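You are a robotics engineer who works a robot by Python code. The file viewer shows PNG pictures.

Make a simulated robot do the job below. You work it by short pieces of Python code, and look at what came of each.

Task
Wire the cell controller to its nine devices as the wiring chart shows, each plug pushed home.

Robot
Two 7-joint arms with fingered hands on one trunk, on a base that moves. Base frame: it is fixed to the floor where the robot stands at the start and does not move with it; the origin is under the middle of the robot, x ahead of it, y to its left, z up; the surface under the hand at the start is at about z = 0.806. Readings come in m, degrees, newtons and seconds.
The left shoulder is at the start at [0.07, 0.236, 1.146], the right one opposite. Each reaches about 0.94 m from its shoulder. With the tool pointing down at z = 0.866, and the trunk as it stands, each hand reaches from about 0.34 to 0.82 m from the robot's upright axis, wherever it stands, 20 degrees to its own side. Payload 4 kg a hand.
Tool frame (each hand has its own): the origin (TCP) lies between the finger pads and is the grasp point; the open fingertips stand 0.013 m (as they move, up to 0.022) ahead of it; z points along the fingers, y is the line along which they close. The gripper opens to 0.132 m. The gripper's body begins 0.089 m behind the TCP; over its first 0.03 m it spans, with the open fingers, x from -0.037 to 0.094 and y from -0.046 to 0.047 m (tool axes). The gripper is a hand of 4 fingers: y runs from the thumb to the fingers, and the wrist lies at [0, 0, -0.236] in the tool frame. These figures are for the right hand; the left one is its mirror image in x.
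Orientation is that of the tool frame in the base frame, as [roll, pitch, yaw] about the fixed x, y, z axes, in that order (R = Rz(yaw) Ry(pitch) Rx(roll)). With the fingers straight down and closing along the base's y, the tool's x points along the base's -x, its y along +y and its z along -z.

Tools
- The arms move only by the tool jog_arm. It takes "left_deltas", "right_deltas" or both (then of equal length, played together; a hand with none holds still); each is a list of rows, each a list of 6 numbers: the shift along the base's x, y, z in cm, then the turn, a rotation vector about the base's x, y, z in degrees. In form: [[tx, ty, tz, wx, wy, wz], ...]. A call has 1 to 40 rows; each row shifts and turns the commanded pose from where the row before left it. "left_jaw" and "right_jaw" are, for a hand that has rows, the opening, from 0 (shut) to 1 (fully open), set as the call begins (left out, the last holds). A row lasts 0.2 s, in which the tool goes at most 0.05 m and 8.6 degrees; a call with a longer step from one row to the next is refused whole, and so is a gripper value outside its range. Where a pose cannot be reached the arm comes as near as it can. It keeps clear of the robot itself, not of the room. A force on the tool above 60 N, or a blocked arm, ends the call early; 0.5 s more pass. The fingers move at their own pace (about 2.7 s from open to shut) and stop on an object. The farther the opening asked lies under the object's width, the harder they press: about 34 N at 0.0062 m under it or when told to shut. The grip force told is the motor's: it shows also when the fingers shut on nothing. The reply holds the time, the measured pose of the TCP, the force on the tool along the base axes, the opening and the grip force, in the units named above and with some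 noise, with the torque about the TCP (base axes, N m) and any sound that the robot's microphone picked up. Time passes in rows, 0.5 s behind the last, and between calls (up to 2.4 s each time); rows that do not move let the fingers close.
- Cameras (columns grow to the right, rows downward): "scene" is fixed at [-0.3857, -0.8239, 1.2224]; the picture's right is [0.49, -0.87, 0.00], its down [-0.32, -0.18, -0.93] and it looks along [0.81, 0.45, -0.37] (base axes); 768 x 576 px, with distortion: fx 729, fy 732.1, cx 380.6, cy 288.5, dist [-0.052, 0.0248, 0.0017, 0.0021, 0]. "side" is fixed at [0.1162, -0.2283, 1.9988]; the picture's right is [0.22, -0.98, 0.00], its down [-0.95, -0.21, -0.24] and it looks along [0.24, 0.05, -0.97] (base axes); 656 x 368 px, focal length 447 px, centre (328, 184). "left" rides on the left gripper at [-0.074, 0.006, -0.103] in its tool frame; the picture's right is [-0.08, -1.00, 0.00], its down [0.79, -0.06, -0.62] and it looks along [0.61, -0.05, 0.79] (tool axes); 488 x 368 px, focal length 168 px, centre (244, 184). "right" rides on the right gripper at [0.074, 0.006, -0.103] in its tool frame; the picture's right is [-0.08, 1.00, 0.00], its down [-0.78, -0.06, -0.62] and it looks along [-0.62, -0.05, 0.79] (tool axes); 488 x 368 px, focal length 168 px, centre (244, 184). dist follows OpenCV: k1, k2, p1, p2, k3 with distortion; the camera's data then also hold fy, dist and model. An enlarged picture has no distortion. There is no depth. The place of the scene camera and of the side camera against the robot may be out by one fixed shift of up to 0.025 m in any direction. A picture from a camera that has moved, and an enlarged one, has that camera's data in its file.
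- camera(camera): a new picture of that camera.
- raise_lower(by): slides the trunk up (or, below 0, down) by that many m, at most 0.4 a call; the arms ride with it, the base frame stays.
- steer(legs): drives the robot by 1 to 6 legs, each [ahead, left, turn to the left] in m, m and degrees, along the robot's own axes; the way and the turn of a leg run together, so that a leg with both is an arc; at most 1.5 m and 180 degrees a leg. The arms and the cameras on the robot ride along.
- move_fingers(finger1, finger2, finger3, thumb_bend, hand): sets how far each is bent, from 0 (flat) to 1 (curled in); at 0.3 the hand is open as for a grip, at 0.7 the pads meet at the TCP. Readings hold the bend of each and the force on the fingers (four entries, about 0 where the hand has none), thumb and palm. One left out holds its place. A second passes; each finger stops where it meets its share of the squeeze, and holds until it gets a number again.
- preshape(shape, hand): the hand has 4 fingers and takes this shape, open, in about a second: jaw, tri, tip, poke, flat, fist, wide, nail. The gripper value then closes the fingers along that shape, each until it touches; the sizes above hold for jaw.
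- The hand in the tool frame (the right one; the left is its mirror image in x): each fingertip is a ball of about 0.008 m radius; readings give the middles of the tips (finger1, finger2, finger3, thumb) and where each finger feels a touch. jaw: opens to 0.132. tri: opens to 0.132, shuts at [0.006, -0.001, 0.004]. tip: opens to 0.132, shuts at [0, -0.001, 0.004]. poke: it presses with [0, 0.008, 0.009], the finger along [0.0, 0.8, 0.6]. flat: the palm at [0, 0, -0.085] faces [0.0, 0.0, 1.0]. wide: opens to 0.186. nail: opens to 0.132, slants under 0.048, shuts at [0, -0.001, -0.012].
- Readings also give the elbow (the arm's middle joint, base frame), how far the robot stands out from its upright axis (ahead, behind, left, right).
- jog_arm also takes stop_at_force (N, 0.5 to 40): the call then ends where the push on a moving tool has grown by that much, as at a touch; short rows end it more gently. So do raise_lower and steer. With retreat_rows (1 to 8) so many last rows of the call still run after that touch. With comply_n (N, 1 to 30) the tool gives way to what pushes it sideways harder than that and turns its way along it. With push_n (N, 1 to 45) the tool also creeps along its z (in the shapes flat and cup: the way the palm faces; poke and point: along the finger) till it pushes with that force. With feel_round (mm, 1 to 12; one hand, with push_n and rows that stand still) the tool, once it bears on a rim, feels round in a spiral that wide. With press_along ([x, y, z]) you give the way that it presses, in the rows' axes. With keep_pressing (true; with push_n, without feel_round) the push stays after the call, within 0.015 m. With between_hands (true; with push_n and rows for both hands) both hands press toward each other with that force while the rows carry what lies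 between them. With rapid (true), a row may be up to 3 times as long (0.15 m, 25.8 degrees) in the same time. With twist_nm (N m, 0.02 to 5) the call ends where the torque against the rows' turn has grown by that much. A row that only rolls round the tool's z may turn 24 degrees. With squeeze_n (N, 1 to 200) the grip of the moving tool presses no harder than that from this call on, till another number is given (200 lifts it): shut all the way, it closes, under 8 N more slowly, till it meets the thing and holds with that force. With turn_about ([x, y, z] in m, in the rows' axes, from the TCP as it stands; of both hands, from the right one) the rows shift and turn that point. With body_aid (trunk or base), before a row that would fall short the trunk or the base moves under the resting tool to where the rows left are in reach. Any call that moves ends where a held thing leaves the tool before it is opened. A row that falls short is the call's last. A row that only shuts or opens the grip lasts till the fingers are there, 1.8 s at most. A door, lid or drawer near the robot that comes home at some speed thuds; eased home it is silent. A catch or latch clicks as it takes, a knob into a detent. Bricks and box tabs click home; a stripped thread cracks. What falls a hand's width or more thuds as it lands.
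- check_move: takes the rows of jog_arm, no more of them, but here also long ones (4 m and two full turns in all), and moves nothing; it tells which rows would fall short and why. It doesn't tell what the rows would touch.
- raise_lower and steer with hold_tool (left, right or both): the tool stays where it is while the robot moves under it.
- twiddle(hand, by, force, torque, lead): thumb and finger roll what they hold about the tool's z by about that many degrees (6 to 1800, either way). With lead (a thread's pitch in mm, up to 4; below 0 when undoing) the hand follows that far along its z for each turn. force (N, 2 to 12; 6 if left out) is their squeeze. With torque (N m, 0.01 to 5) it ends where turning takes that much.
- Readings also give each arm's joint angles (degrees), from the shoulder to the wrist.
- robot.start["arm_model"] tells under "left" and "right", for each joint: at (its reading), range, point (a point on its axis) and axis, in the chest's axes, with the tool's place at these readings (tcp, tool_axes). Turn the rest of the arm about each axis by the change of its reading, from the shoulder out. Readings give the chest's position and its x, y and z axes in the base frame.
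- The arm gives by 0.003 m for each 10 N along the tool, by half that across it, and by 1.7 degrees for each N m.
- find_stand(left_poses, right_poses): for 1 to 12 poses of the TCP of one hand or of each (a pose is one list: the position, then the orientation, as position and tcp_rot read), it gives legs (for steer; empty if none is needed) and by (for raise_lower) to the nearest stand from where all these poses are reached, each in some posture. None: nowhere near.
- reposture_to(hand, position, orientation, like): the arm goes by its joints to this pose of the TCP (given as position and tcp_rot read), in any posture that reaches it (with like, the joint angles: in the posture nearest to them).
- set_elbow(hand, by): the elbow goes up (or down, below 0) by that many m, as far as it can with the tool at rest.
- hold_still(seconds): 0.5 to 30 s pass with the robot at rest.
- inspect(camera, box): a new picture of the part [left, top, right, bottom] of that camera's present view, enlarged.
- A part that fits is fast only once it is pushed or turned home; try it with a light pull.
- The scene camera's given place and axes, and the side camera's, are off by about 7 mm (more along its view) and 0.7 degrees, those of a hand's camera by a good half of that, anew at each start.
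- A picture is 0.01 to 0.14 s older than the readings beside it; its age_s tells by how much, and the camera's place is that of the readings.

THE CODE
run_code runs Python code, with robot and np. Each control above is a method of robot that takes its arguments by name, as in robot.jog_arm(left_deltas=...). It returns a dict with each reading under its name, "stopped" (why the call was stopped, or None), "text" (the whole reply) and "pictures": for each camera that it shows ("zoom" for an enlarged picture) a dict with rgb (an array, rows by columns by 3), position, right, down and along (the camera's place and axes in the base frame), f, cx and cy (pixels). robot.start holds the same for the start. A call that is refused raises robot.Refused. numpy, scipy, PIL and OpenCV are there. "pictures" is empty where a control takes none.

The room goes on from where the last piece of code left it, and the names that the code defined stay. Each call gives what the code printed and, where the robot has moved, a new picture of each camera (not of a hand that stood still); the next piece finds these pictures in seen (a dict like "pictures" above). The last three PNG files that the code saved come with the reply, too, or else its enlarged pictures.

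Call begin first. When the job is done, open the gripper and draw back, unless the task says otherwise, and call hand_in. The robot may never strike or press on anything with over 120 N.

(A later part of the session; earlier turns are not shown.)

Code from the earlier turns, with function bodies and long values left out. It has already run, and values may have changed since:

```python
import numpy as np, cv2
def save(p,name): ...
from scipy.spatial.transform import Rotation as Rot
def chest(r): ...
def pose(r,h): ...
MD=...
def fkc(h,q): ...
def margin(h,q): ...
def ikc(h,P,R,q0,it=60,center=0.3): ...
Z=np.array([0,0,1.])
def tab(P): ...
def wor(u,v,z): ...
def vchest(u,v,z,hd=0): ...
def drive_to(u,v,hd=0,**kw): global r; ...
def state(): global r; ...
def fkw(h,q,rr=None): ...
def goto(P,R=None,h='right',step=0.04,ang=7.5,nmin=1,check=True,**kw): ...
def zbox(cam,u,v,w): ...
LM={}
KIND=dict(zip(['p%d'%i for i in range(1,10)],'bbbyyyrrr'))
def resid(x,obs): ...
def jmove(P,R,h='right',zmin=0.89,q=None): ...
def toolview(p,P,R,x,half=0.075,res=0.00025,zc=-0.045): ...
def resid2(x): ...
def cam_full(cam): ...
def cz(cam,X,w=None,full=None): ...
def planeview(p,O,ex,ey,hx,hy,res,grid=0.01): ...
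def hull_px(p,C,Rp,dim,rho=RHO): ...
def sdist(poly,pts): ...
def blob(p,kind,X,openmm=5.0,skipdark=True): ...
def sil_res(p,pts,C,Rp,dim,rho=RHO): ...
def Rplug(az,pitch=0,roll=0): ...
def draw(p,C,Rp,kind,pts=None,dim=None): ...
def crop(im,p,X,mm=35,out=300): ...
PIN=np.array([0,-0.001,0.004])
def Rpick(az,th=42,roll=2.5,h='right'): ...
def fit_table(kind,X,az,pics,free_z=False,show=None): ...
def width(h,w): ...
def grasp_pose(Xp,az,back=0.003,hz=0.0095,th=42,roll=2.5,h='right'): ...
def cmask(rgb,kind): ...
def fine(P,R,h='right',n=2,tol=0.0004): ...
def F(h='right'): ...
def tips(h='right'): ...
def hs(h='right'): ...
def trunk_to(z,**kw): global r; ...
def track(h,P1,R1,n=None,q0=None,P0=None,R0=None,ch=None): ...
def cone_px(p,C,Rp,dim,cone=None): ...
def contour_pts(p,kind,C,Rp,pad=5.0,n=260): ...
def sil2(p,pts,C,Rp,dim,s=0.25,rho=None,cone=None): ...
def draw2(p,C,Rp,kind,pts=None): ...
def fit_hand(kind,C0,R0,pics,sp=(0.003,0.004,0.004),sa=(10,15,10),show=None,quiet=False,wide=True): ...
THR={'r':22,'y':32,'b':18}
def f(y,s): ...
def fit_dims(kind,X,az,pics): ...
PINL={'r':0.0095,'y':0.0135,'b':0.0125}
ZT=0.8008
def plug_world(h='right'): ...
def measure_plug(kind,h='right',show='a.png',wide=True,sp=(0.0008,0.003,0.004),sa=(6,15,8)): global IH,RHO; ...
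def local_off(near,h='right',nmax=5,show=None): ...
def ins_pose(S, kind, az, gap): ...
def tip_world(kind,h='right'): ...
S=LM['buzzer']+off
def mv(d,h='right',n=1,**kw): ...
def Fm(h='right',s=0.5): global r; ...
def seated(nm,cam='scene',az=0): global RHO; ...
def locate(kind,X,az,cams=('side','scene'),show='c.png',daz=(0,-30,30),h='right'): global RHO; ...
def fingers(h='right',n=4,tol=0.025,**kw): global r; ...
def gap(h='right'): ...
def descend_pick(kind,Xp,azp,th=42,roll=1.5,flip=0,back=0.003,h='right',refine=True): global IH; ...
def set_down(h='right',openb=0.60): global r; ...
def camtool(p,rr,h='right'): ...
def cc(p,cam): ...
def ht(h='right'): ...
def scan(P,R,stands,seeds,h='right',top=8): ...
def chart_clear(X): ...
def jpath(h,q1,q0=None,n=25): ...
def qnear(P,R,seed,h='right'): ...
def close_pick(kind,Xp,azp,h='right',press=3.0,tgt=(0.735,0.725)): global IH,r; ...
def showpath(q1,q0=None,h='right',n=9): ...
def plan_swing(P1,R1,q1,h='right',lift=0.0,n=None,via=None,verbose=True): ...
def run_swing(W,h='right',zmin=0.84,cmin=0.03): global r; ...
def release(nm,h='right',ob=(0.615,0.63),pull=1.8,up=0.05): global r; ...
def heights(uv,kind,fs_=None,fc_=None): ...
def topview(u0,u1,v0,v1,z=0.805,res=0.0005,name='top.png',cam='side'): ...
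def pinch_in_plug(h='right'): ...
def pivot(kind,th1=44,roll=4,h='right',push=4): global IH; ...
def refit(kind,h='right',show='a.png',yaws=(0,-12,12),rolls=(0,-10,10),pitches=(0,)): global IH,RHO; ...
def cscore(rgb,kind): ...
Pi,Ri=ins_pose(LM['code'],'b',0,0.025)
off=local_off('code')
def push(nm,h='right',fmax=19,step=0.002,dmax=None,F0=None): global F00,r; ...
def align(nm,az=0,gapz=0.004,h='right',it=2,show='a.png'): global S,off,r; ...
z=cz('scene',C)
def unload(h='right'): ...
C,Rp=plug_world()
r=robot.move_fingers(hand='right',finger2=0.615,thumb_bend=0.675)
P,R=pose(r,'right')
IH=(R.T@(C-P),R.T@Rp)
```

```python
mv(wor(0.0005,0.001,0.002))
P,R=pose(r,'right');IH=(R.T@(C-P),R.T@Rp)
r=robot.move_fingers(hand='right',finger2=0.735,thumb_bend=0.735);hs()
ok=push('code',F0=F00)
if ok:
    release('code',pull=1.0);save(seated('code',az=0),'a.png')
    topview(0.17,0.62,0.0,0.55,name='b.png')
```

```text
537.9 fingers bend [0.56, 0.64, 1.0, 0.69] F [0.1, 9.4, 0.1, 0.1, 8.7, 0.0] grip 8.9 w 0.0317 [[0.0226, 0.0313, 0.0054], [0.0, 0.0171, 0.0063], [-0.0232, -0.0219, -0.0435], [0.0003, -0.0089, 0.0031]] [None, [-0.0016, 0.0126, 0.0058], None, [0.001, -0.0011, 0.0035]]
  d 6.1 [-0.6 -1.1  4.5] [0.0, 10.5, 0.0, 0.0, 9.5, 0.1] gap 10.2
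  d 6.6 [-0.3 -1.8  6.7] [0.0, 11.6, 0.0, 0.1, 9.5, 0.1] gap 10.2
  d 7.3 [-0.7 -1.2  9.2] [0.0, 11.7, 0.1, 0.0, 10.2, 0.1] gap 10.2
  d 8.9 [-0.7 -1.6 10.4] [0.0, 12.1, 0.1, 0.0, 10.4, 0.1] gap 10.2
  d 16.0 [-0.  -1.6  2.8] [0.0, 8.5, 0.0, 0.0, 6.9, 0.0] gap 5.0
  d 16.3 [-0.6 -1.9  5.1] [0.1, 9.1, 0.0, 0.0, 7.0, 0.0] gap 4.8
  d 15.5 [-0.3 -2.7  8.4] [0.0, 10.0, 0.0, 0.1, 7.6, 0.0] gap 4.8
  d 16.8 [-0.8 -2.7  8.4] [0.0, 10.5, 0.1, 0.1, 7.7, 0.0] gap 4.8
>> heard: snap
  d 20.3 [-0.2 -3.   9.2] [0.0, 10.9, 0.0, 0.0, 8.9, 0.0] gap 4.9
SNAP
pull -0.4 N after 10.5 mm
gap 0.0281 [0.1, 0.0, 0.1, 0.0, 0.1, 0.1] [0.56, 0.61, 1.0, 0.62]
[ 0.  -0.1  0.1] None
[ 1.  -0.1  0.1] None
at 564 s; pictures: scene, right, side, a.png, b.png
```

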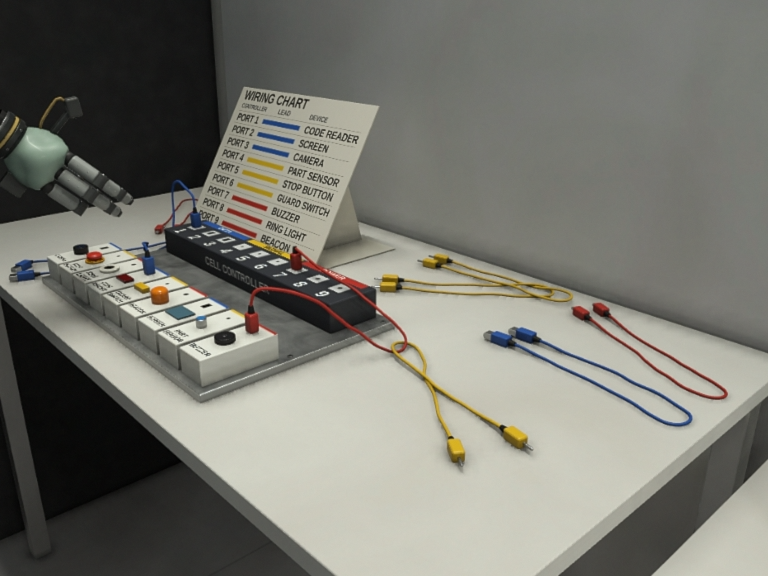

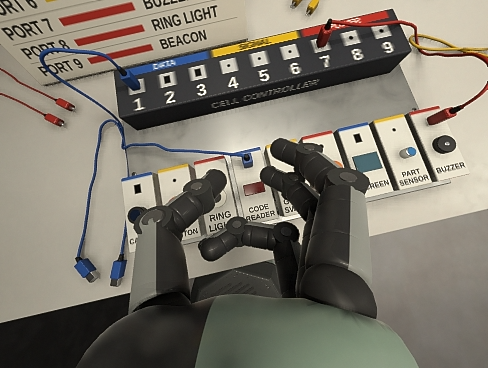

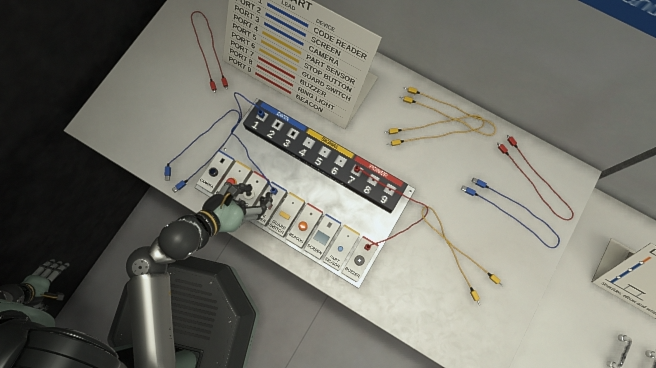

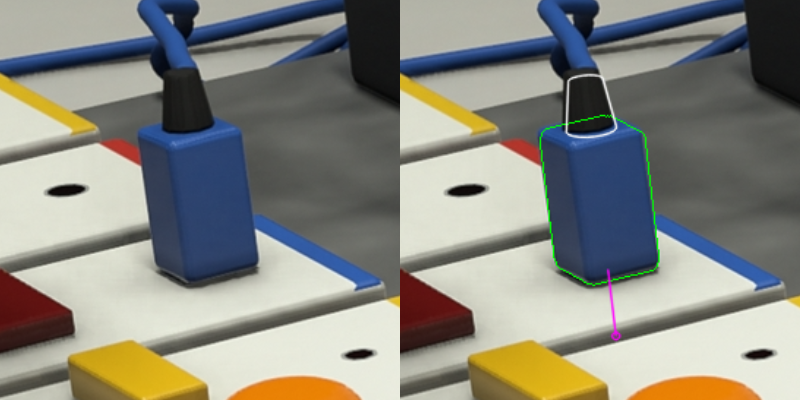

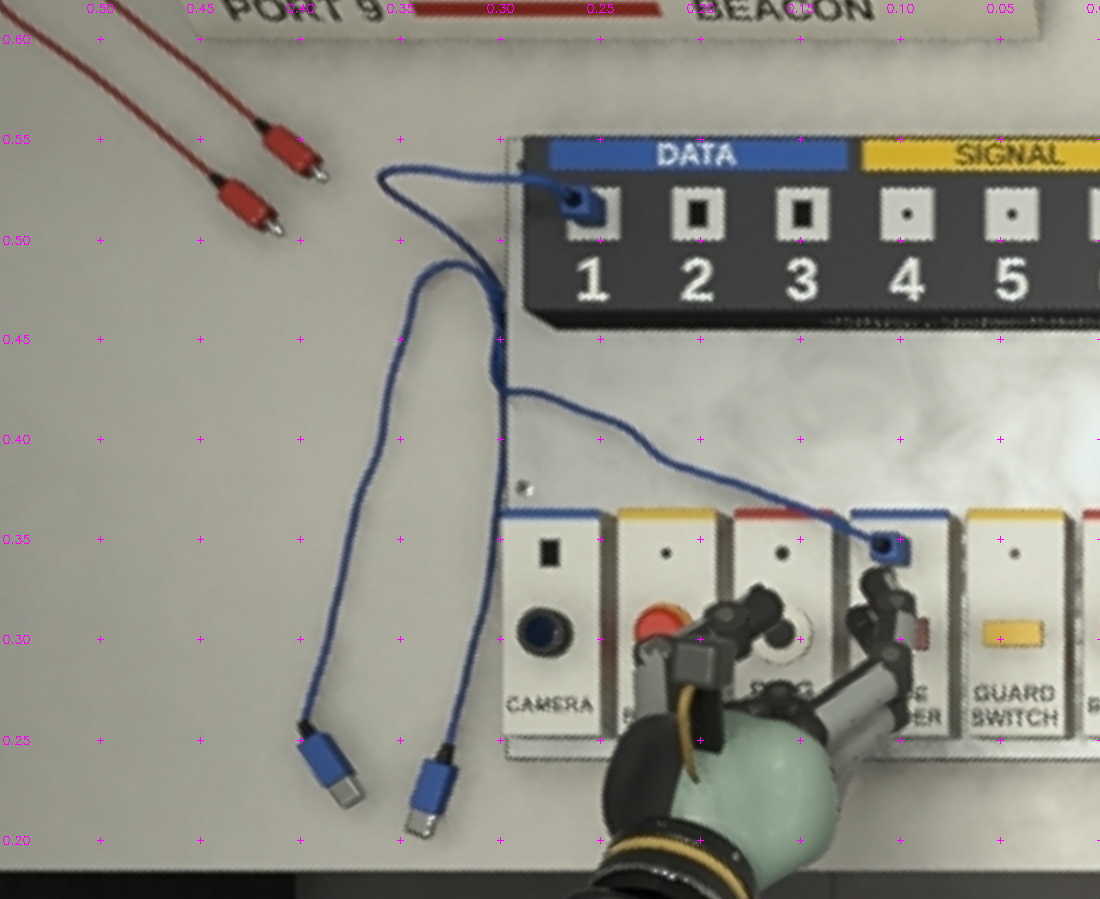

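```python
import inspect as _i
state()
topview(0.15,0.9,-0.62,0.72,res=0.001,name='top.png')
p=robot.camera(camera='scene')['pictures']['scene'];save(p,'b.png')
topview(0.17,0.60,0.15,0.62,res=0.0005,name='c.png')
print(r['text'])
```

```text
t: 564.4
left_position: [-0.0447, 0.6761, 0.4934]
left_tcp_rot: [172.0, -7.7, 87.6]
left_ft_force: [0.0, 0.4, -0.1]
left_mean force: [-0.01, 0.36, 0.12]
left_ft_torque: [0.03, 0.0, 0.0]
left_gripper_width: 0.1317
left_grip_force: 0.0
left_shape: jaw
left_bend: [0.3, 0.3, 0.3, 0.3]
left_finger forces: [0.1, 0.0, 0.0, 0.0, 0.1, 0.0]
left_fingertips: [[-0.023, 0.0748, 0.0054], [0.0002, 0.0736, 0.0052], [0.0228, 0.074, 0.0047], [0.0, -0.0757, 0.0046]]
left_joint angles: [-14.7, 8.0, 0.4, 23.4, -0.1, -0.6, -0.4]
left_elbow: [-0.1028, 0.5988, 1.0814]
right_position: [0.3113, 0.0075, 0.9583]
right_tcp_rot: [177.7, -47.0, -26.4]
right_ft_force: [-0.1, -0.5, 0.9]
right_mean force: [0.16, 0.26, -0.66]
right_ft_torque: [0.0, 0.0, 0.01]
right_gripper_width: 0.0425
right_grip_force: 0.1
right_shape: fingers
right_bend: [0.56, 0.61, 1.0, 0.62]
right_finger forces: [0.0, 0.0, 0.0, 0.0, 0.0, 0.1]
right_fingertips: [[0.0226, 0.0313, 0.0054], [0.0003, 0.023, 0.0052], [-0.0232, -0.0219, -0.0435], [0.0001, -0.021, 0.0026]]
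right_joint angles: [-23.9, 8.3, -20.2, 125.5, 60.2, -48.1, 75.0]
right_elbow: [-0.1608, 0.0402, 1.0947]
trunk travel left (down, up): [-0.901, 0.039]
robot x, y, heading: [-0.1202, 0.3141, -0.4]
stands out: [0.459, 0.288, 0.392, 0.36]
chest position: [-0.1167, 0.3131, 1.4219]
chest axes: [[1.0, -0.0033, -0.0005], [0.0033, 1.0, -0.0003], [0.0005, 0.0003, 1.0]]
at 564 s; pictures: scene, side, top.png, b.png, c.png
```

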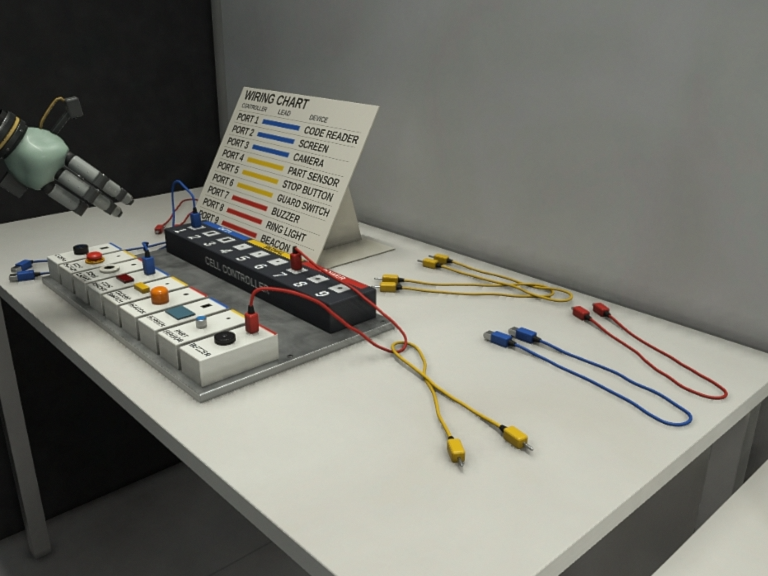

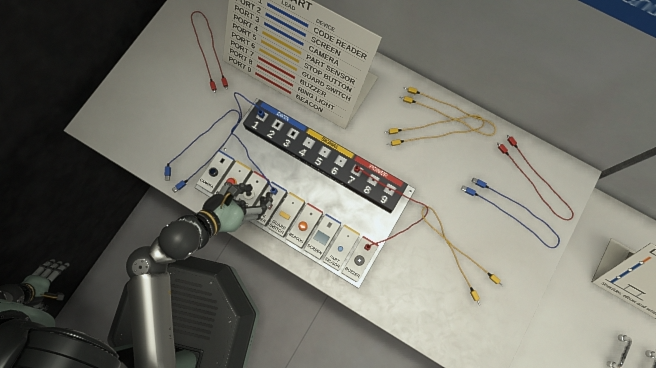

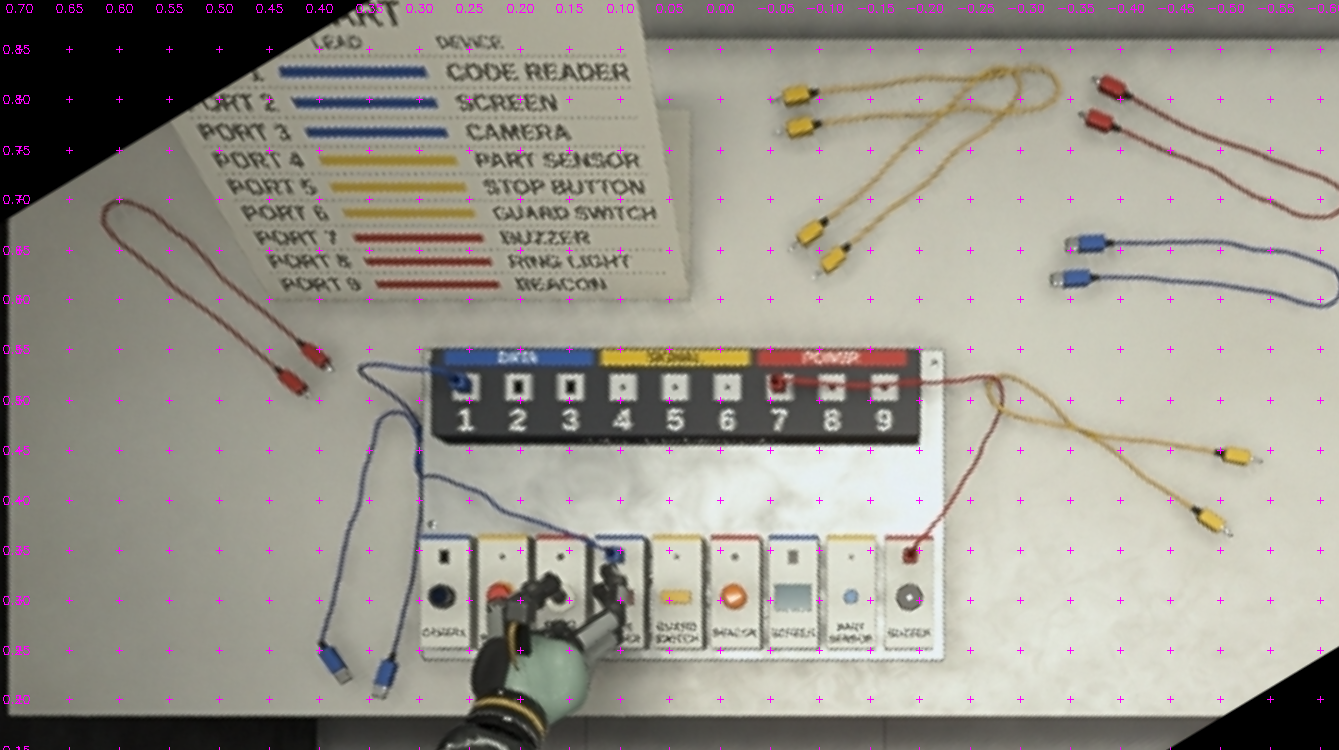

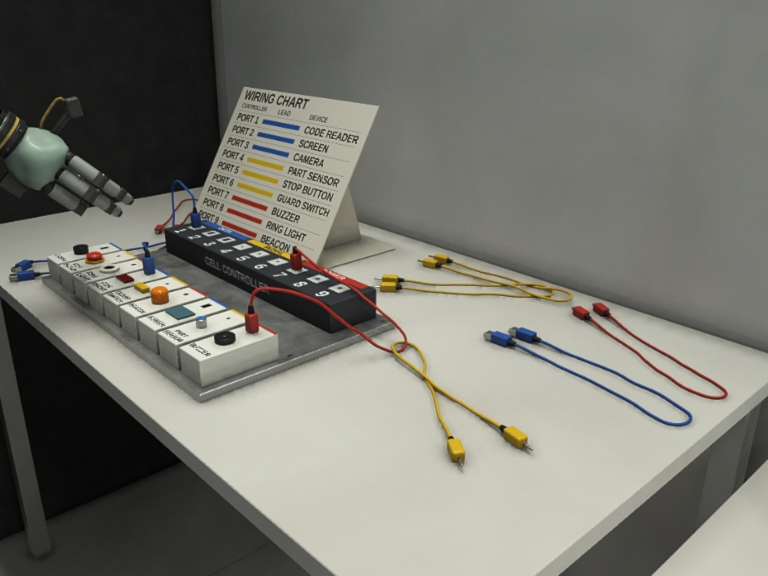

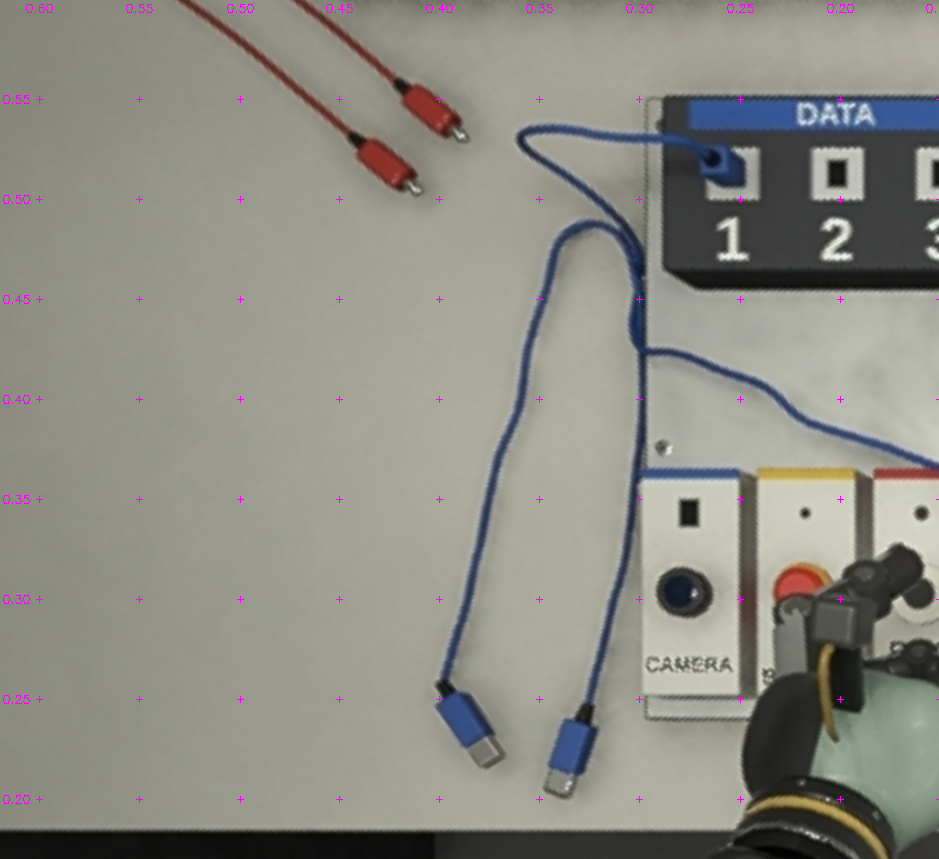

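```python
import time
XC1,aC1=locate('b',wor(0.6205,-0.356,0.808),93,show='a.png')
XC2,aC2=locate('b',wor(0.655,-0.372,0.808),93,show='b.png')
print(MD['right']['rg'], PIN)
t0=time.time()
Pg,Rg=grasp_pose(XC1,aC1)
o=scan(Pg,Rg,[(u,v,z,hd) for u in(-0.13,-0.2) for v in(-0.25,-0.15,-0.05) for z in(1.25,1.4) for hd in(0,20)],[np.array([50,48,-80,60,-47,28,-70.])])
print(time.time()-t0)
```

```text
plug b 2 [ 0.6202 -0.3565  0.8075] 93.5 rms 0.217
plug b 2 [ 0.6552 -0.3716  0.8075] 92.0 rms 0.225
[[ -66.  170.]
 [ -23.  147.]
 [-147.  147.]
 [   2.  144.]
 [ -84.   84.]
 [-115.  115.]
 [-172.  172.]] [ 0.    -0.001  0.004]
(27, (-0.13, -0.25, 1.25, 20), array([  76.,   36., -114.,   29.,  -43.,   61.,  -58.]))
(20, (-0.13, -0.15, 1.25, 20), array([  74.,   41., -127.,   23.,  -23.,   75.,  -47.]))
0.6520333290100098
at 564 s; pictures: a.png, b.png
```

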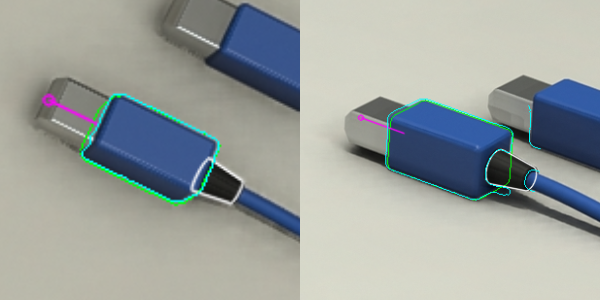

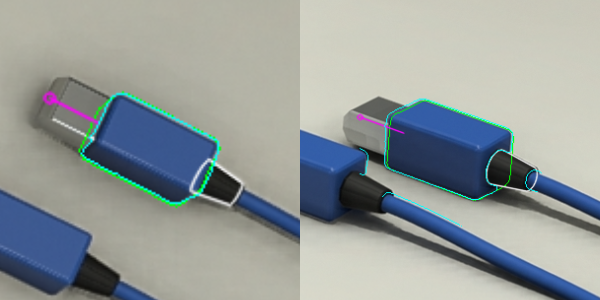

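```python
SEEDS={'ins0u':[72,20,-110,90,-45,-60,-120],'ins0d':[-9,14,-38,107,49,-49,93],'ins90':[0,60,-20,85,-45,18,115],'p80':[50,48,-80,60,-47,28,-70],'p-50':[34,11,-48,62,-32,-101,61],'p0':[14,30,-40,90,-17,-63,10],'p90b':[76,36,-114,29,-43,61,-58],'p90c':[10,60,-20,85,-45,18,-70]}
SEEDS={k:np.array(v,float) for k,v in SEEDS.items()}
def solve(P,R,st,seeds,h='right'):
    c,C=vchest(*st);best=None
    if np.linalg.norm((P-0.236*R[:,2])-(c+C@np.array([0.07,-0.236,0])))>0.80: return None
    for sd in seeds:
        q,e,pts=ikc(h,C.T@(P-c),C.T@R,SEEDS[sd] if isinstance(sd,str) else sd,it=30)
        if e<0.002 and (q[1]>3 or q[0]>40):
            m=margin(h,q)
            if best is None or m>best[0]: best=(m,q)
    return best
def multi(tasks,us=(-0.13,-0.2,-0.28),vs=(-0.3,-0.2,-0.1,0,0.1,0.2),zs=(1.25,1.4),hds=(0,20,40),top=8):
    out=[]
    for u in us:
      for v in vs:
        for z in zs:
          for hd in hds:
            qs=[];m=99
            for P,R,sd in tasks:
                b=solve(P,R,(u,v,z,hd),sd)
                if b is None: m=-1;break
                m=min(m,b[0]);qs.append(b[1].round())
            if m>0: out.append((round(m),(u,v,z,hd),qs))
    out.sort(key=lambda o:-o[0])
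    for o in out[:top]: print(o[0],o[1],*[q.astype(int).tolist() for q in o[2]])
    return out
def nominal_IH(th=42,roll=2.5,back=0.003):
    X=wor(0.4,0,ZT+0.007);Pg,Rg=grasp_pose(X,0,back,0.0095,th,roll)
    return (Rg.T@(X-Pg),Rg.T@Rplug(0))
IH=nominal_IH();print(IH)
Pg,Rg=grasp_pose(XC1,aC1);Pi,Ri=ins_pose(LM['screen'],'b',90,0.0)
t0=time.time()
o=multi([(Pg,Rg,['p80','p90b'])],vs=(-0.45,-0.35,-0.25,-0.15),us=(-0.13,-0.2),hds=(0,20,40,60),top=8)
print()
o=multi([(Pi,Ri,['ins90'])],vs=(-0.35,-0.25,-0.15,-0.05),hds=(0,20,40,60),top=8)
print()
o=multi([(Pg,Rg,['p80','p90b']),(Pi,Ri,['ins90'])],vs=(-0.35,-0.25,-0.15,-0.05),us=(-0.13,-0.2),hds=(0,20,40,60))
print(time.time()-t0)
```

```text
(array([-0.0006, -0.0011,  0.0079]), array([[-0.7431,  0.0292, -0.6685],
       [-0.    ,  0.999 ,  0.0436],
       [ 0.6691,  0.0324, -0.7424]]))
56 (-0.13, -0.45, 1.25, 60) [34, 91, -77, 77, -13, 37, -28]
51 (-0.13, -0.35, 1.25, 60) [32, 96, -91, 74, 6, 46, -23]
49 (-0.2, -0.35, 1.25, 60) [33, 86, -82, 51, -10, 58, -32]
48 (-0.2, -0.45, 1.25, 60) [43, 79, -75, 50, -33, 47, -44]
45 (-0.13, -0.45, 1.4, 60) [22, 67, -69, 47, -11, 44, -38]
41 (-0.13, -0.35, 1.4, 60) [8, 70, -63, 43, -3, 52, -36]
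38 (-0.13, -0.25, 1.25, 60) [13, 93, -97, 59, 46, 51, 1]
37 (-0.13, -0.45, 1.25, 40) [60, 59, -78, 59, -47, 30, -50]

43 (-0.2, -0.35, 1.4, 60) [-18, 38, 5, 101, -39, -16, 123]
43 (-0.2, -0.15, 1.4, 40) [-17, 51, -6, 100, -41, -2, 120]
42 (-0.13, -0.35, 1.4, 40) [2, 26, -20, 98, -42, -28, 116]
40 (-0.28, -0.35, 1.4, 60) [-9, 42, 5, 87, -44, -9, 121]
40 (-0.28, -0.25, 1.4, 60) [-26, 45, 17, 92, -44, 0, 120]
40 (-0.28, -0.05, 1.4, 40) [-17, 60, -3, 85, -44, 17, 115]
39 (-0.2, -0.25, 1.4, 40) [-2, 40, -14, 96, -45, -13, 120]
38 (-0.13, -0.05, 1.4, 20) [-2, 52, -25, 102, -46, 0, 115]

34 (-0.13, -0.35, 1.4, 60) [8, 70, -63, 43, -3, 52, -36] [-24, 35, 0, 110, -32, -22, 122]
24 (-0.2, -0.35, 1.25, 60) [33, 86, -82, 51, -10, 58, -32] [-18, 46, 18, 120, -57, -21, 148]
23 (-0.13, -0.35, 1.25, 40) [57, 68, -79, 60, -47, 37, -55] [13, 36, -20, 117, -61, -34, 149]
23 (-0.13, -0.25, 1.25, 20) [76, 36, -114, 29, -42, 61, -58] [28, 35, -39, 113, -61, -23, 146]
23 (-0.2, -0.35, 1.25, 40) [71, 51, -109, 27, -36, 62, -49] [20, 38, -19, 107, -61, -26, 145]
22 (-0.13, -0.35, 1.4, 40) [49, 45, -99, 24, -19, 57, -45] [2, 26, -20, 98, -42, -28, 116]
21 (-0.13, -0.35, 1.25, 20) [75, 29, -107, 30, -45, 52, -54] [32, 18, -39, 100, -63, -33, 142]
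21 (-0.13, -0.25, 1.4, 60) [0, 64, -60, 23, 7, 68, -33] [-42, 36, 13, 115, -31, -12, 119]
8.320095539093018
at 564 s; pictures: none, as the robot has not moved
```

```python
mv(0.10*Z,n=4)
drive_to(-0.2,-0.05,18)
drive_to(-0.15,-0.33,18)
drive_to(-0.135,-0.33,57)
print(r['stands out'],tab(r['right_position']))
trunk_to(1.38)
Pg,Rg=grasp_pose(XC1,aC1)
Ph=Pg+0.09*Z
q=qnear(Ph,Rg,[8,70,-63,43,-3,52,-36]);print(q.round(),margin('right',q))
showpath(q)
W=plan_swing(Ph,Rg,q,lift=0.08)
```

```text
!! None ["right hand out of reach, approached as far as the arm can: row 4 (row 4: the arm would meet the robot's body; short by 0.011 m and 0.0 degrees)"]
base [-0.1974 -0.0444  0.    ] 18.599999999999998 None
base [-0.1488 -0.3333  0.    ] 18.5 None
base [-0.1374 -0.3325  0.    ] 57.3 None
[0.461, 0.288, 0.392, 0.359] [ 0.3546 -0.1314  1.0458]
trunk 1.38 None
[  2.  88. -59.  65.   2.  48. -28.] 58.96800893597805
  [ 0.353 -0.134  1.006] zmin 0.996 chart 0.338 tool z [ 0.65  0.35 -0.68]
  [ 0.402 -0.096  1.027] zmin 0.978 chart 0.292 tool z [ 0.81  0.36 -0.46]
  [ 0.424 -0.047  1.043] zmin 0.966 chart 0.255 tool z [ 0.84  0.5  -0.2 ]
  [ 0.422 -0.006  1.034] zmin 0.949 chart 0.218 tool z [ 0.73  0.69 -0.02]
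  [0.417 0.007 0.993] zmin 0.919 chart 0.180 tool z [0.5  0.86 0.02]
  [ 0.429 -0.024  0.931] zmin 0.866 chart 0.140 tool z [ 0.25  0.96 -0.09]
  [ 0.471 -0.103  0.877] zmin 0.821 chart 0.146 tool z [ 0.06  0.95 -0.31]
  [ 0.541 -0.222  0.861] zmin 0.832 chart 0.242 tool z [-0.05  0.84 -0.55]
  [ 0.62  -0.362  0.903] zmin 0.892 chart 0.166 tool z [-0.07  0.67 -0.74]
  [-36.  34. -22. 132.  62. -20.  35.] [ 0.421 -0.189  1.035] zmin 0.958 chart 0.308 dev 0.038 [ 0.84  0.5  -0.2 ]
  [-51.  72. -22. 107.  68.  10.  33.] [ 0.488 -0.246  1.034] zmin 0.940 chart 0.306 dev 0.019 [0.5  0.86 0.02]
  [-36.  88. -42.  77.  62.  35.  22.] [ 0.554 -0.304  0.985] zmin 0.925 chart 0.237 dev 0.023 [ 0.06  0.95 -0.31]
  [  2.  88. -59.  65.   2.  48. -28.] [ 0.62  -0.362  0.903] zmin 0.892 chart 0.166 dev 0.025 [-0.07  0.67 -0.74]
at 576 s; pictures: scene, right, left, side
```

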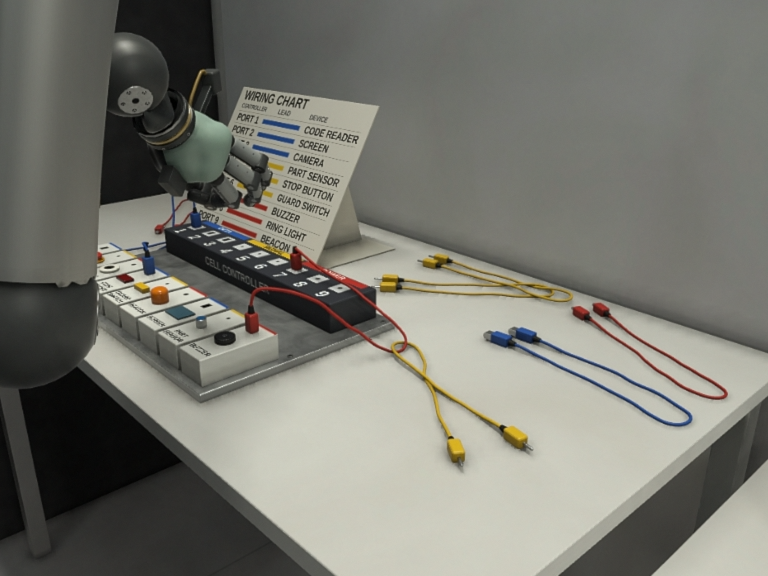

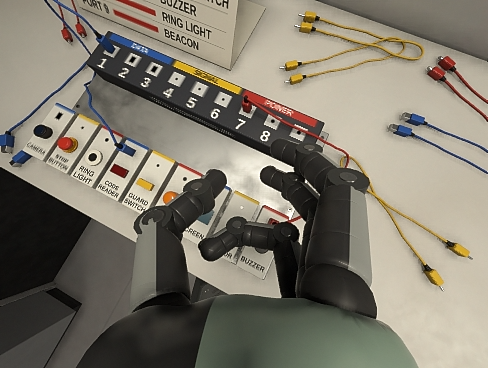

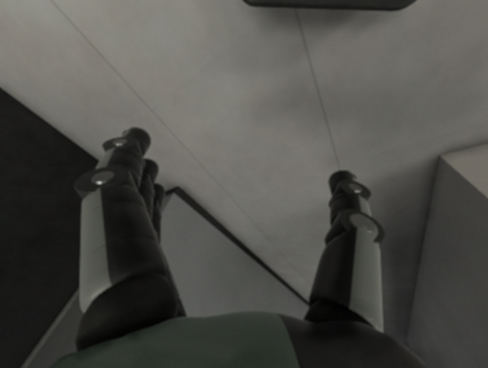

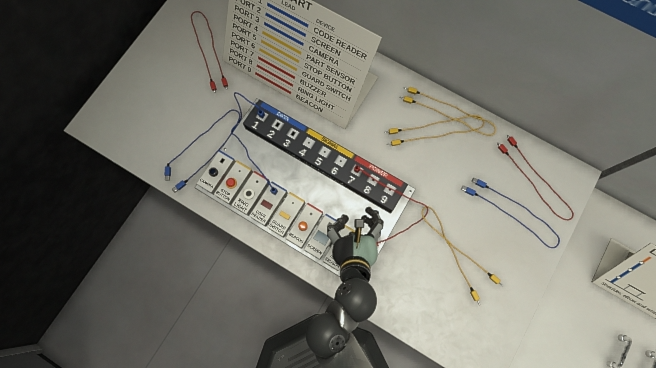

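```python
run_swing(W)
fingers(finger1=0,finger3=1.0,finger2=0.62,thumb_bend=0.63);print(r['right_bend'],gap())
XC1,aC1=descend_pick('b',XC1,aC1,roll=2.5)
save(cz('scene',XC1,160),'b.png')
```

```text
swing None 30.35015211384469 [-28.2, 88.5, -28.3, 66.5, 1.3, 47.6, -28.3]
swung [-28.2, 88.5, -28.3, 66.5, 1.3, 47.6, -28.3] [0.0, 0.1, 0.0, 0.0, 0.0, 0.0]
[0.02, 0.62, 1.0, 0.62] 0.027292493575676605
plug b 1 [ 0.6196 -0.3544  0.8079] 93.2 rms 0.171
hand cam shift [-0.6  2.2  0.3]
down [1.3 0.3 0.4] [0.0, 0.0, 0.1, 0.0, 0.0, 0.0] [0.8194 0.8175 0.8666 0.8168]
at 591 s; pictures: scene, right, side, a.png, b.png
```

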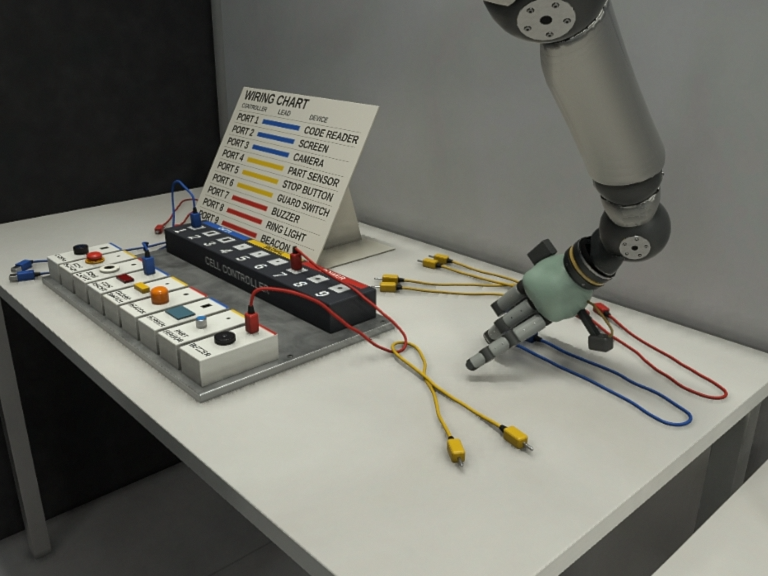

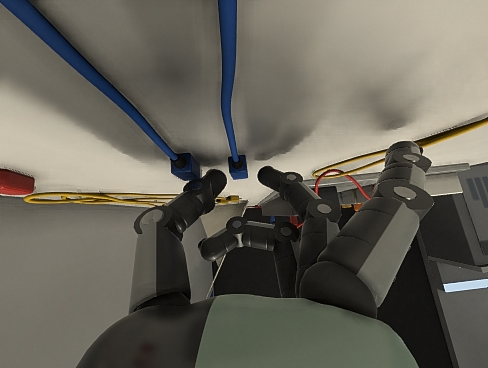

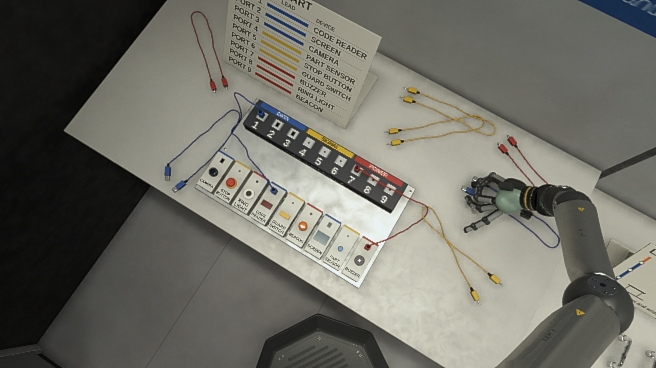

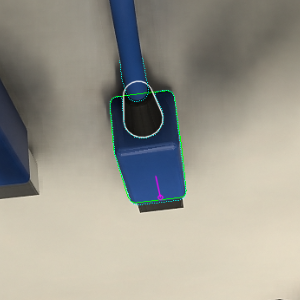

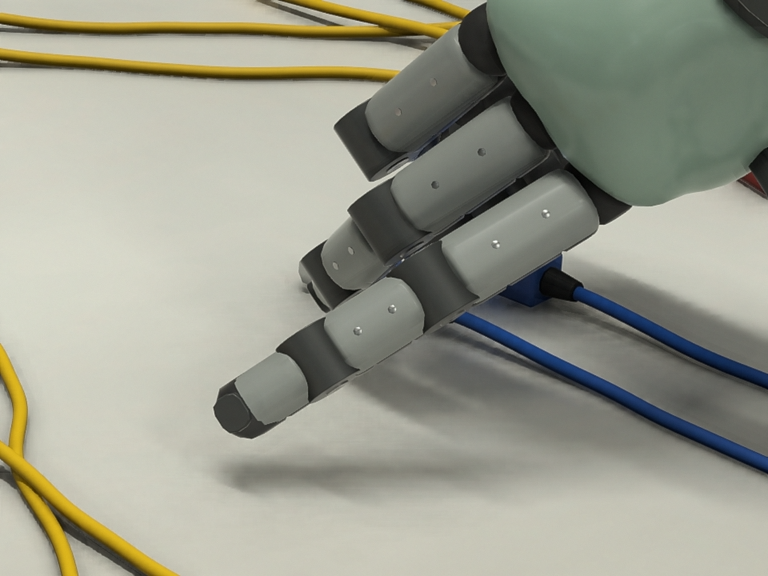

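```python
close_pick('b',XC1,aC1,tgt=(0.75,0.74))
print(pinch_in_plug(),r['right_joint angles'])
```

```text
gap 0.0167 [0.1, 0.0, 0.1, 0.0, 0.1, 0.0]
!! stopped in row 7 (right hand): the force on the tool changed by as much as was asked; the commanded pose now lies on the row's line, as far along as the tool got []
touch [-1.4 -0.9  2.6] [0.0, 0.0, 0.0, 0.0, 2.3, 0.1] [0.0137 0.0111 0.0616 0.0114] [None, None, None, [0.0056, -0.0178, 0.0143]]
594.6 fingers bend [0.01, 0.67, 1.0, 0.69] F [0.0, 13.9, 0.0, 0.0, 15.4, 0.0] grip 14.7 w 0.1036 [[0.023, 0.1028, -0.0131], [-0.0002, 0.0144, 0.0044], [-0.0232, -0.0219, -0.0435], [-0.0005, -0.0121, 0.0037]] [None, [0.0004, 0.0094, 0.0048], None, [0.0015, -0.006, 0.0055]]
[ 0.1 -0.1  1.9] [0.0135 0.0121 0.0614 0.0117]
[0.0, 14.0, 0.1, 0.1, 13.9, 0.0]
fit 1 d [-1.5  0.2 -0.6] rot [-0.  -0.2 -1.8] off [] rms 0.162
in hand [2.9 2.1 8.4] phi 48.2 axis [-0.036  0.999  0.001]
[-0.4 -1.2  5.4] [-9.1, 78.5, -35.7, 57.3, -19.0, 48.0, -46.1]
at 596 s; pictures: scene, right, side, a.png
```

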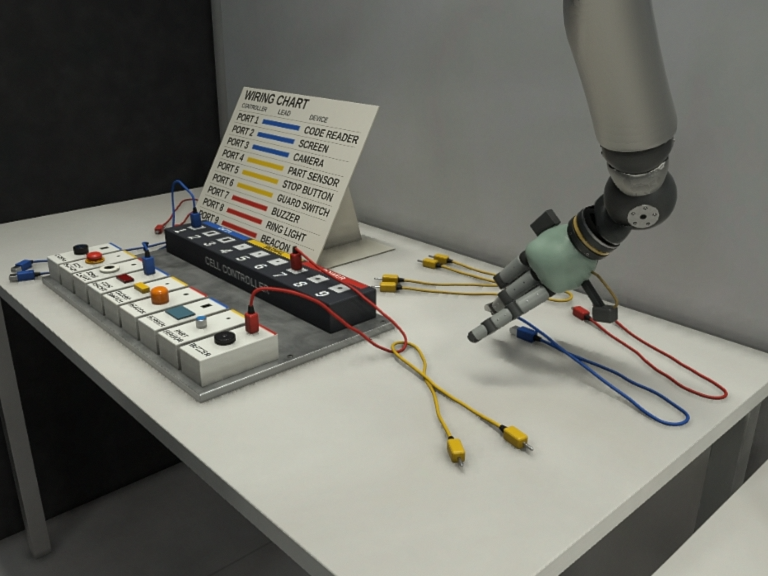

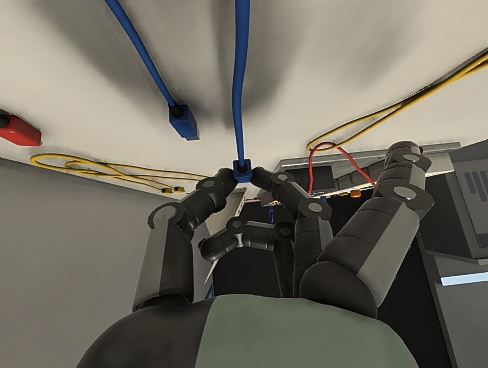

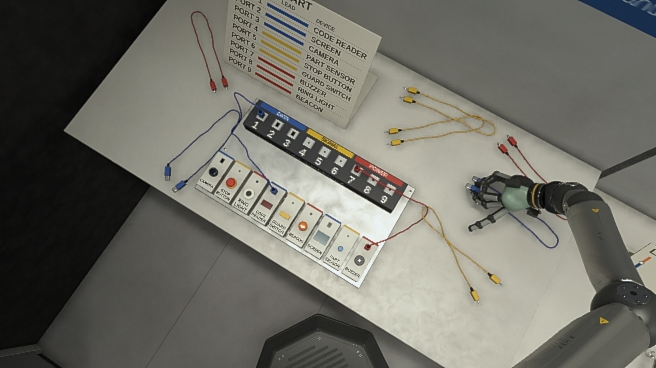

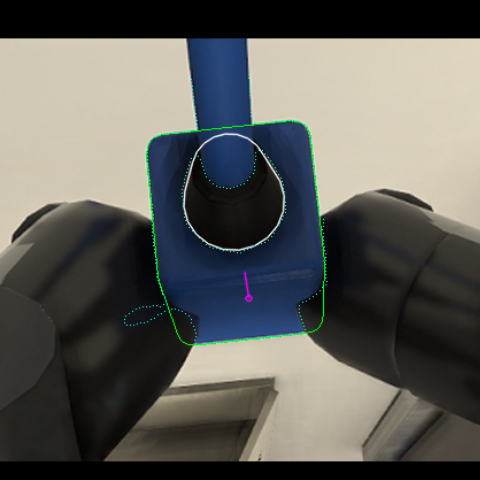

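```python
mv(0.11*Z,n=5)
fingers(finger1=0.58);print(r['right_finger forces'],r['right_bend'])
Pi,Ri=ins_pose(LM['screen'],'b',90,0.09)
Pm=Pi+wor(0.08,-0.10,0.02)-wor(0,0,0)
q=qnear(Pm,Ri,[-24,35,0,110,-32,-22,122]);print(q.round(),margin('right',q),r['right_joint angles'])
W=plan_swing(Pm,Ri,q,lift=0.03)
T=track('right',Pi-0.09*Z,Ri,q0=q,P0=Pm,R0=Ri);print(T[-1][2].round(),T[-1][3])
```

```text
[0.1, 13.5, 0.1, 0.1, 13.5, 0.0] [0.57, 0.67, 1.0, 0.69]
[-34.  37.  37. 122. -62. -12. 134.] 21.756336886419056 [-33.5, 103.2, -44.0, 72.8, 35.7, 43.7, -1.7]
  [-28. 107. -53.  85.  45.  33.  45.] [ 0.577 -0.328  0.989] zmin 0.935 chart 0.171 dev 0.002 [-0.03  0.76 -0.65]
  [-60.  60.  48.  96. -45.  27.  38.] [ 0.537 -0.292  1.004] zmin 0.857 chart 0.230 dev 0.127 [-0.02  0.8  -0.61]
  [-60.  58.  46. 105. -41.  22.  78.] [ 0.496 -0.256  1.008] zmin 0.930 chart 0.278 dev 0.001 [-0.04  0.81 -0.59]
  [-49.  51.  41. 113. -48.  10. 108.] [ 0.455 -0.221  1.001] zmin 0.946 chart 0.270 dev 0.002 [-0.03  0.8  -0.6 ]
  [-34.  37.  37. 122. -62. -12. 134.] [ 0.414 -0.185  0.988] zmin 0.967 chart 0.263 dev 0.005 [ 0.05  0.74 -0.67]
[-23.  20.  14. 113. -48. -29. 112.] 3.1091357894246205e-16
at 600 s; pictures: scene, right, side
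```

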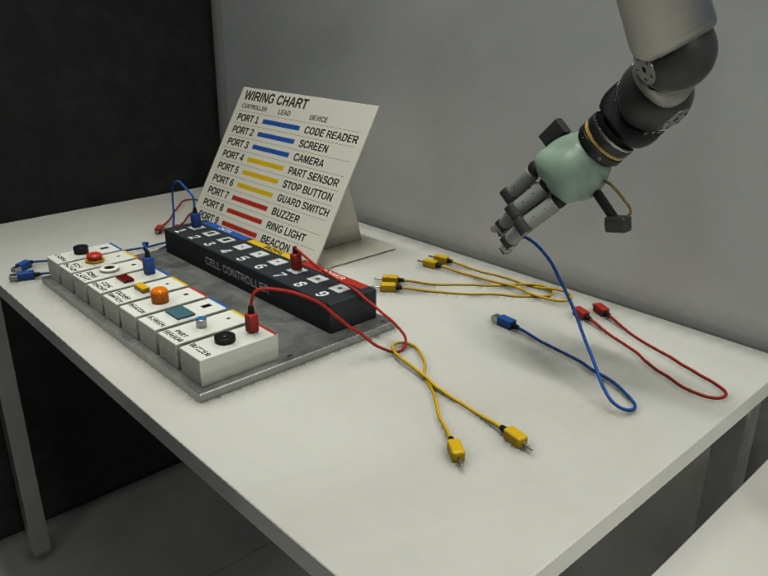

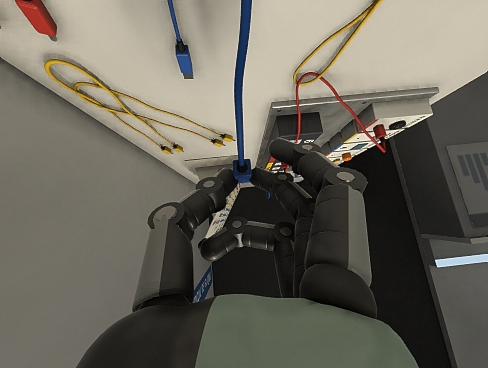

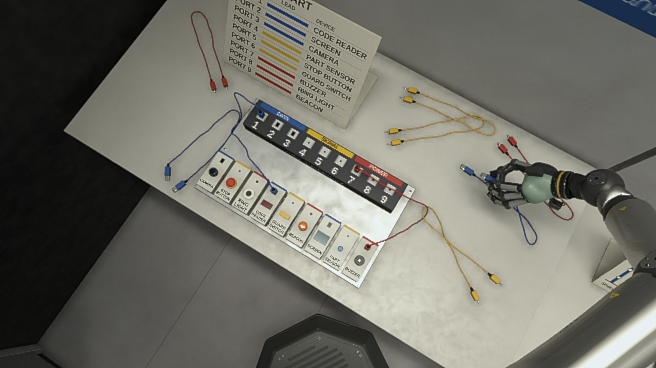

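```python
def plan2(P1,R1,q1,h='right',lift=0.0,via=None,dq=28,verbose=True,N=48,Rfun=None):
    q0=np.array(r[h+'_joint angles']);P0,R0=pose(r,h);c,C=chest(r);rg=MD[h]['rg']
    # orientation: swing of tool z by shortest arc, roll spread evenly, branch chosen by joint-linear path
    def arc(a,b):
        w=np.cross(a,b);s=np.linalg.norm(w)
        return np.zeros(3) if s<1e-9 else w/s*np.arctan2(s,a@b)
    Rs=[fkw(h,q0+(q1-q0)*s)[1] for s in np.linspace(0,1,25)]
    w=arc(R0[:,2],R1[:,2]);roll=0;prev=0
    for s,Rk in zip(np.linspace(0,1,25),Rs):
        Rb=Rot.from_rotvec(w*s).as_matrix()@R0;Rk2=Rot.from_rotvec(arc(Rk[:,2],Rb[:,2])).as_matrix()@Rk
        M=Rb.T@Rk2;a=np.arctan2(M[1,0],M[0,0]);roll+=(a-prev+np.pi)%(2*np.pi)-np.pi;prev=a
    Rb=Rot.from_rotvec(w).as_matrix()@R0;M=Rb.T@R1;a=np.arctan2(M[1,0],M[0,0]);roll+=(a-roll+np.pi)%(2*np.pi)-np.pi
    q=q0.copy();Q=[]
    for i in range(1,N+1):
        s=i/N;P=P0+(P1-P0)*s+lift*np.sin(np.pi*s)*Z
        if via is not None: P=P+via*np.sin(np.pi*s)
        R=Rot.from_rotvec(w*s).as_matrix()@R0@Rot.from_rotvec([0,0,roll*s]).as_matrix()
        want=np.radians(q1-q)/max(N-i+1,1)
        for k in range(8):
            p,Rq,pts,axs=fkc(h,q);e=np.r_[C.T@(P-c)-p,0.1*Rot.from_matrix(C.T@R@Rq.T).as_rotvec()]
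            J=np.vstack([np.cross(axs,p-pts).T,0.1*axs.T]);Ji=J.T@np.linalg.inv(J@J.T+1e-4*np.eye(6));d=Ji@e
            if k==0: d=d+(np.eye(7)-Ji@J)@want
            q=np.clip(q+np.degrees(np.clip(d,-.1,.1)),rg[:,0]+5,rg[:,1]-5)
        Q.append(q.copy())
    rest=np.abs(Q[-1]-q1).max();Q[-1]=q1 if rest<15 else Q[-1]
    W=[];qp=q0
    for i,q in enumerate(Q):
        if i==N-1 or np.abs(Q[i+1]-qp).max()>dq:
            P,R=(P1,R1) if i==N-1 else fkw(h,q)[:2]
            z_,c_,d_=jpath(h,q,qp,n=7);qp=q;W.append((P,R,q,z_,c_))
            if verbose: print(' ',q.round().astype(int),tab(P).round(3),'zmin %.3f chart %.3f dev %.3f'%(z_,c_,d_),tab(R[:,2]).round(2))
    print('roll %.0f rest %.0f zmin %.3f chart %.3f margin %.0f'%(np.degrees(roll),rest,min(w[3] for w in W),min(w[4] for w in W),min(margin(h,w[2]) for w in W)))
    return W
W=plan2(Pm,Ri,np.array([-24,35,10,118,-42,-22,122.]),lift=0.03)
```

```text
[-25 109 -52  86  34  36  26] [ 0.584 -0.334  0.986] zmin 0.947 chart 0.171 dev 0.003 [-0.05  0.68 -0.73]
  [-17 112 -56  97  30  29  52] [ 0.55  -0.304  1.   ] zmin 0.941 chart 0.213 dev 0.001 [-0.03  0.69 -0.72]
  [-10 113 -58 107  25  22  79] [ 0.516 -0.274  1.007] zmin 0.938 chart 0.259 dev 0.001 [-0.01  0.71 -0.71]
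  [ -6 112 -59 114  21  14 106] [ 0.482 -0.245  1.007] zmin 0.940 chart 0.274 dev 0.001 [ 0.01  0.72 -0.69]
  [ -6 109 -56 120  19   5 133] [ 0.448 -0.215  0.999] zmin 0.947 chart 0.268 dev 0.001 [ 0.03  0.73 -0.68]
  [-14 106 -48 124  20  -4 161] [ 0.414 -0.185  0.988] zmin 0.960 chart 0.262 dev 0.001 [ 0.05  0.74 -0.67]
roll 181 rest 71 zmin 0.938 chart 0.171 margin 11
at 600 s; pictures: none, as the robot has not moved
```

```python
print(r['right_elbow'])
r=robot.set_elbow(hand='right',by=-0.15);print(r['stopped'],r['right_joint angles'],r['right_elbow'],r['right_finger forces'])
print([l for l in r['text'].split('\n') if 'elbow' in l])
W=plan2(Pm,Ri,np.array([-24,35,10,118,-42,-22,122.]),lift=0.03)
```

```text
[0.2244, -0.6445, 1.4189]
None [86.9, 100.2, -121.4, 74.4, -30.6, 44.8, -45.8] [0.1567, -0.7061, 1.3602] [0.1, 13.3, 0.0, 0.0, 13.2, 0.0]
['left_elbow: [-0.4151, -0.0511, 1.0364]', 'right_elbow: [0.1567, -0.7061, 1.3602]']
  [  77  103 -113   83  -26   40  -22] [ 0.596 -0.346  0.977] zmin 0.948 chart 0.169 dev 0.001 [-0.06  0.67 -0.74]
  [  68  105 -105   91  -21   36    2] [ 0.575 -0.327  0.988] zmin 0.943 chart 0.193 dev 0.001 [-0.05  0.68 -0.73]
  [ 58 107 -98  98 -15  32  26] [ 0.554 -0.309  0.997] zmin 0.940 chart 0.227 dev 0.001 [-0.04  0.69 -0.72]
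  [ 46 108 -90 105  -6  27  53] [ 0.529 -0.286  1.004] zmin 0.938 chart 0.254 dev 0.001 [-0.02  0.7  -0.71]
  [ 32 109 -82 111   1  21  80] [ 0.503 -0.264  1.007] zmin 0.938 chart 0.282 dev 0.001 [-0.    0.71 -0.7 ]
  [ 19 110 -73 116   9  14 105] [ 0.478 -0.241  1.006] zmin 0.941 chart 0.272 dev 0.001 [ 0.01  0.72 -0.69]
  [  3 109 -62 121  16   6 132] [ 0.448 -0.215  0.999] zmin 0.947 chart 0.267 dev 0.001 [ 0.03  0.73 -0.68]
  [-11 107 -51 125  20  -2 157] [ 0.419 -0.189  0.989] zmin 0.960 chart 0.262 dev 0.001 [ 0.05  0.74 -0.67]
  [-13 107 -49 125  20  -3 161] [ 0.414 -0.185  0.988] zmin 0.976 chart 0.263 dev 0.000 [ 0.05  0.74 -0.67]
roll 181 rest 72 zmin 0.938 chart 0.169 margin 11
at 605 s; pictures: scene, side
```

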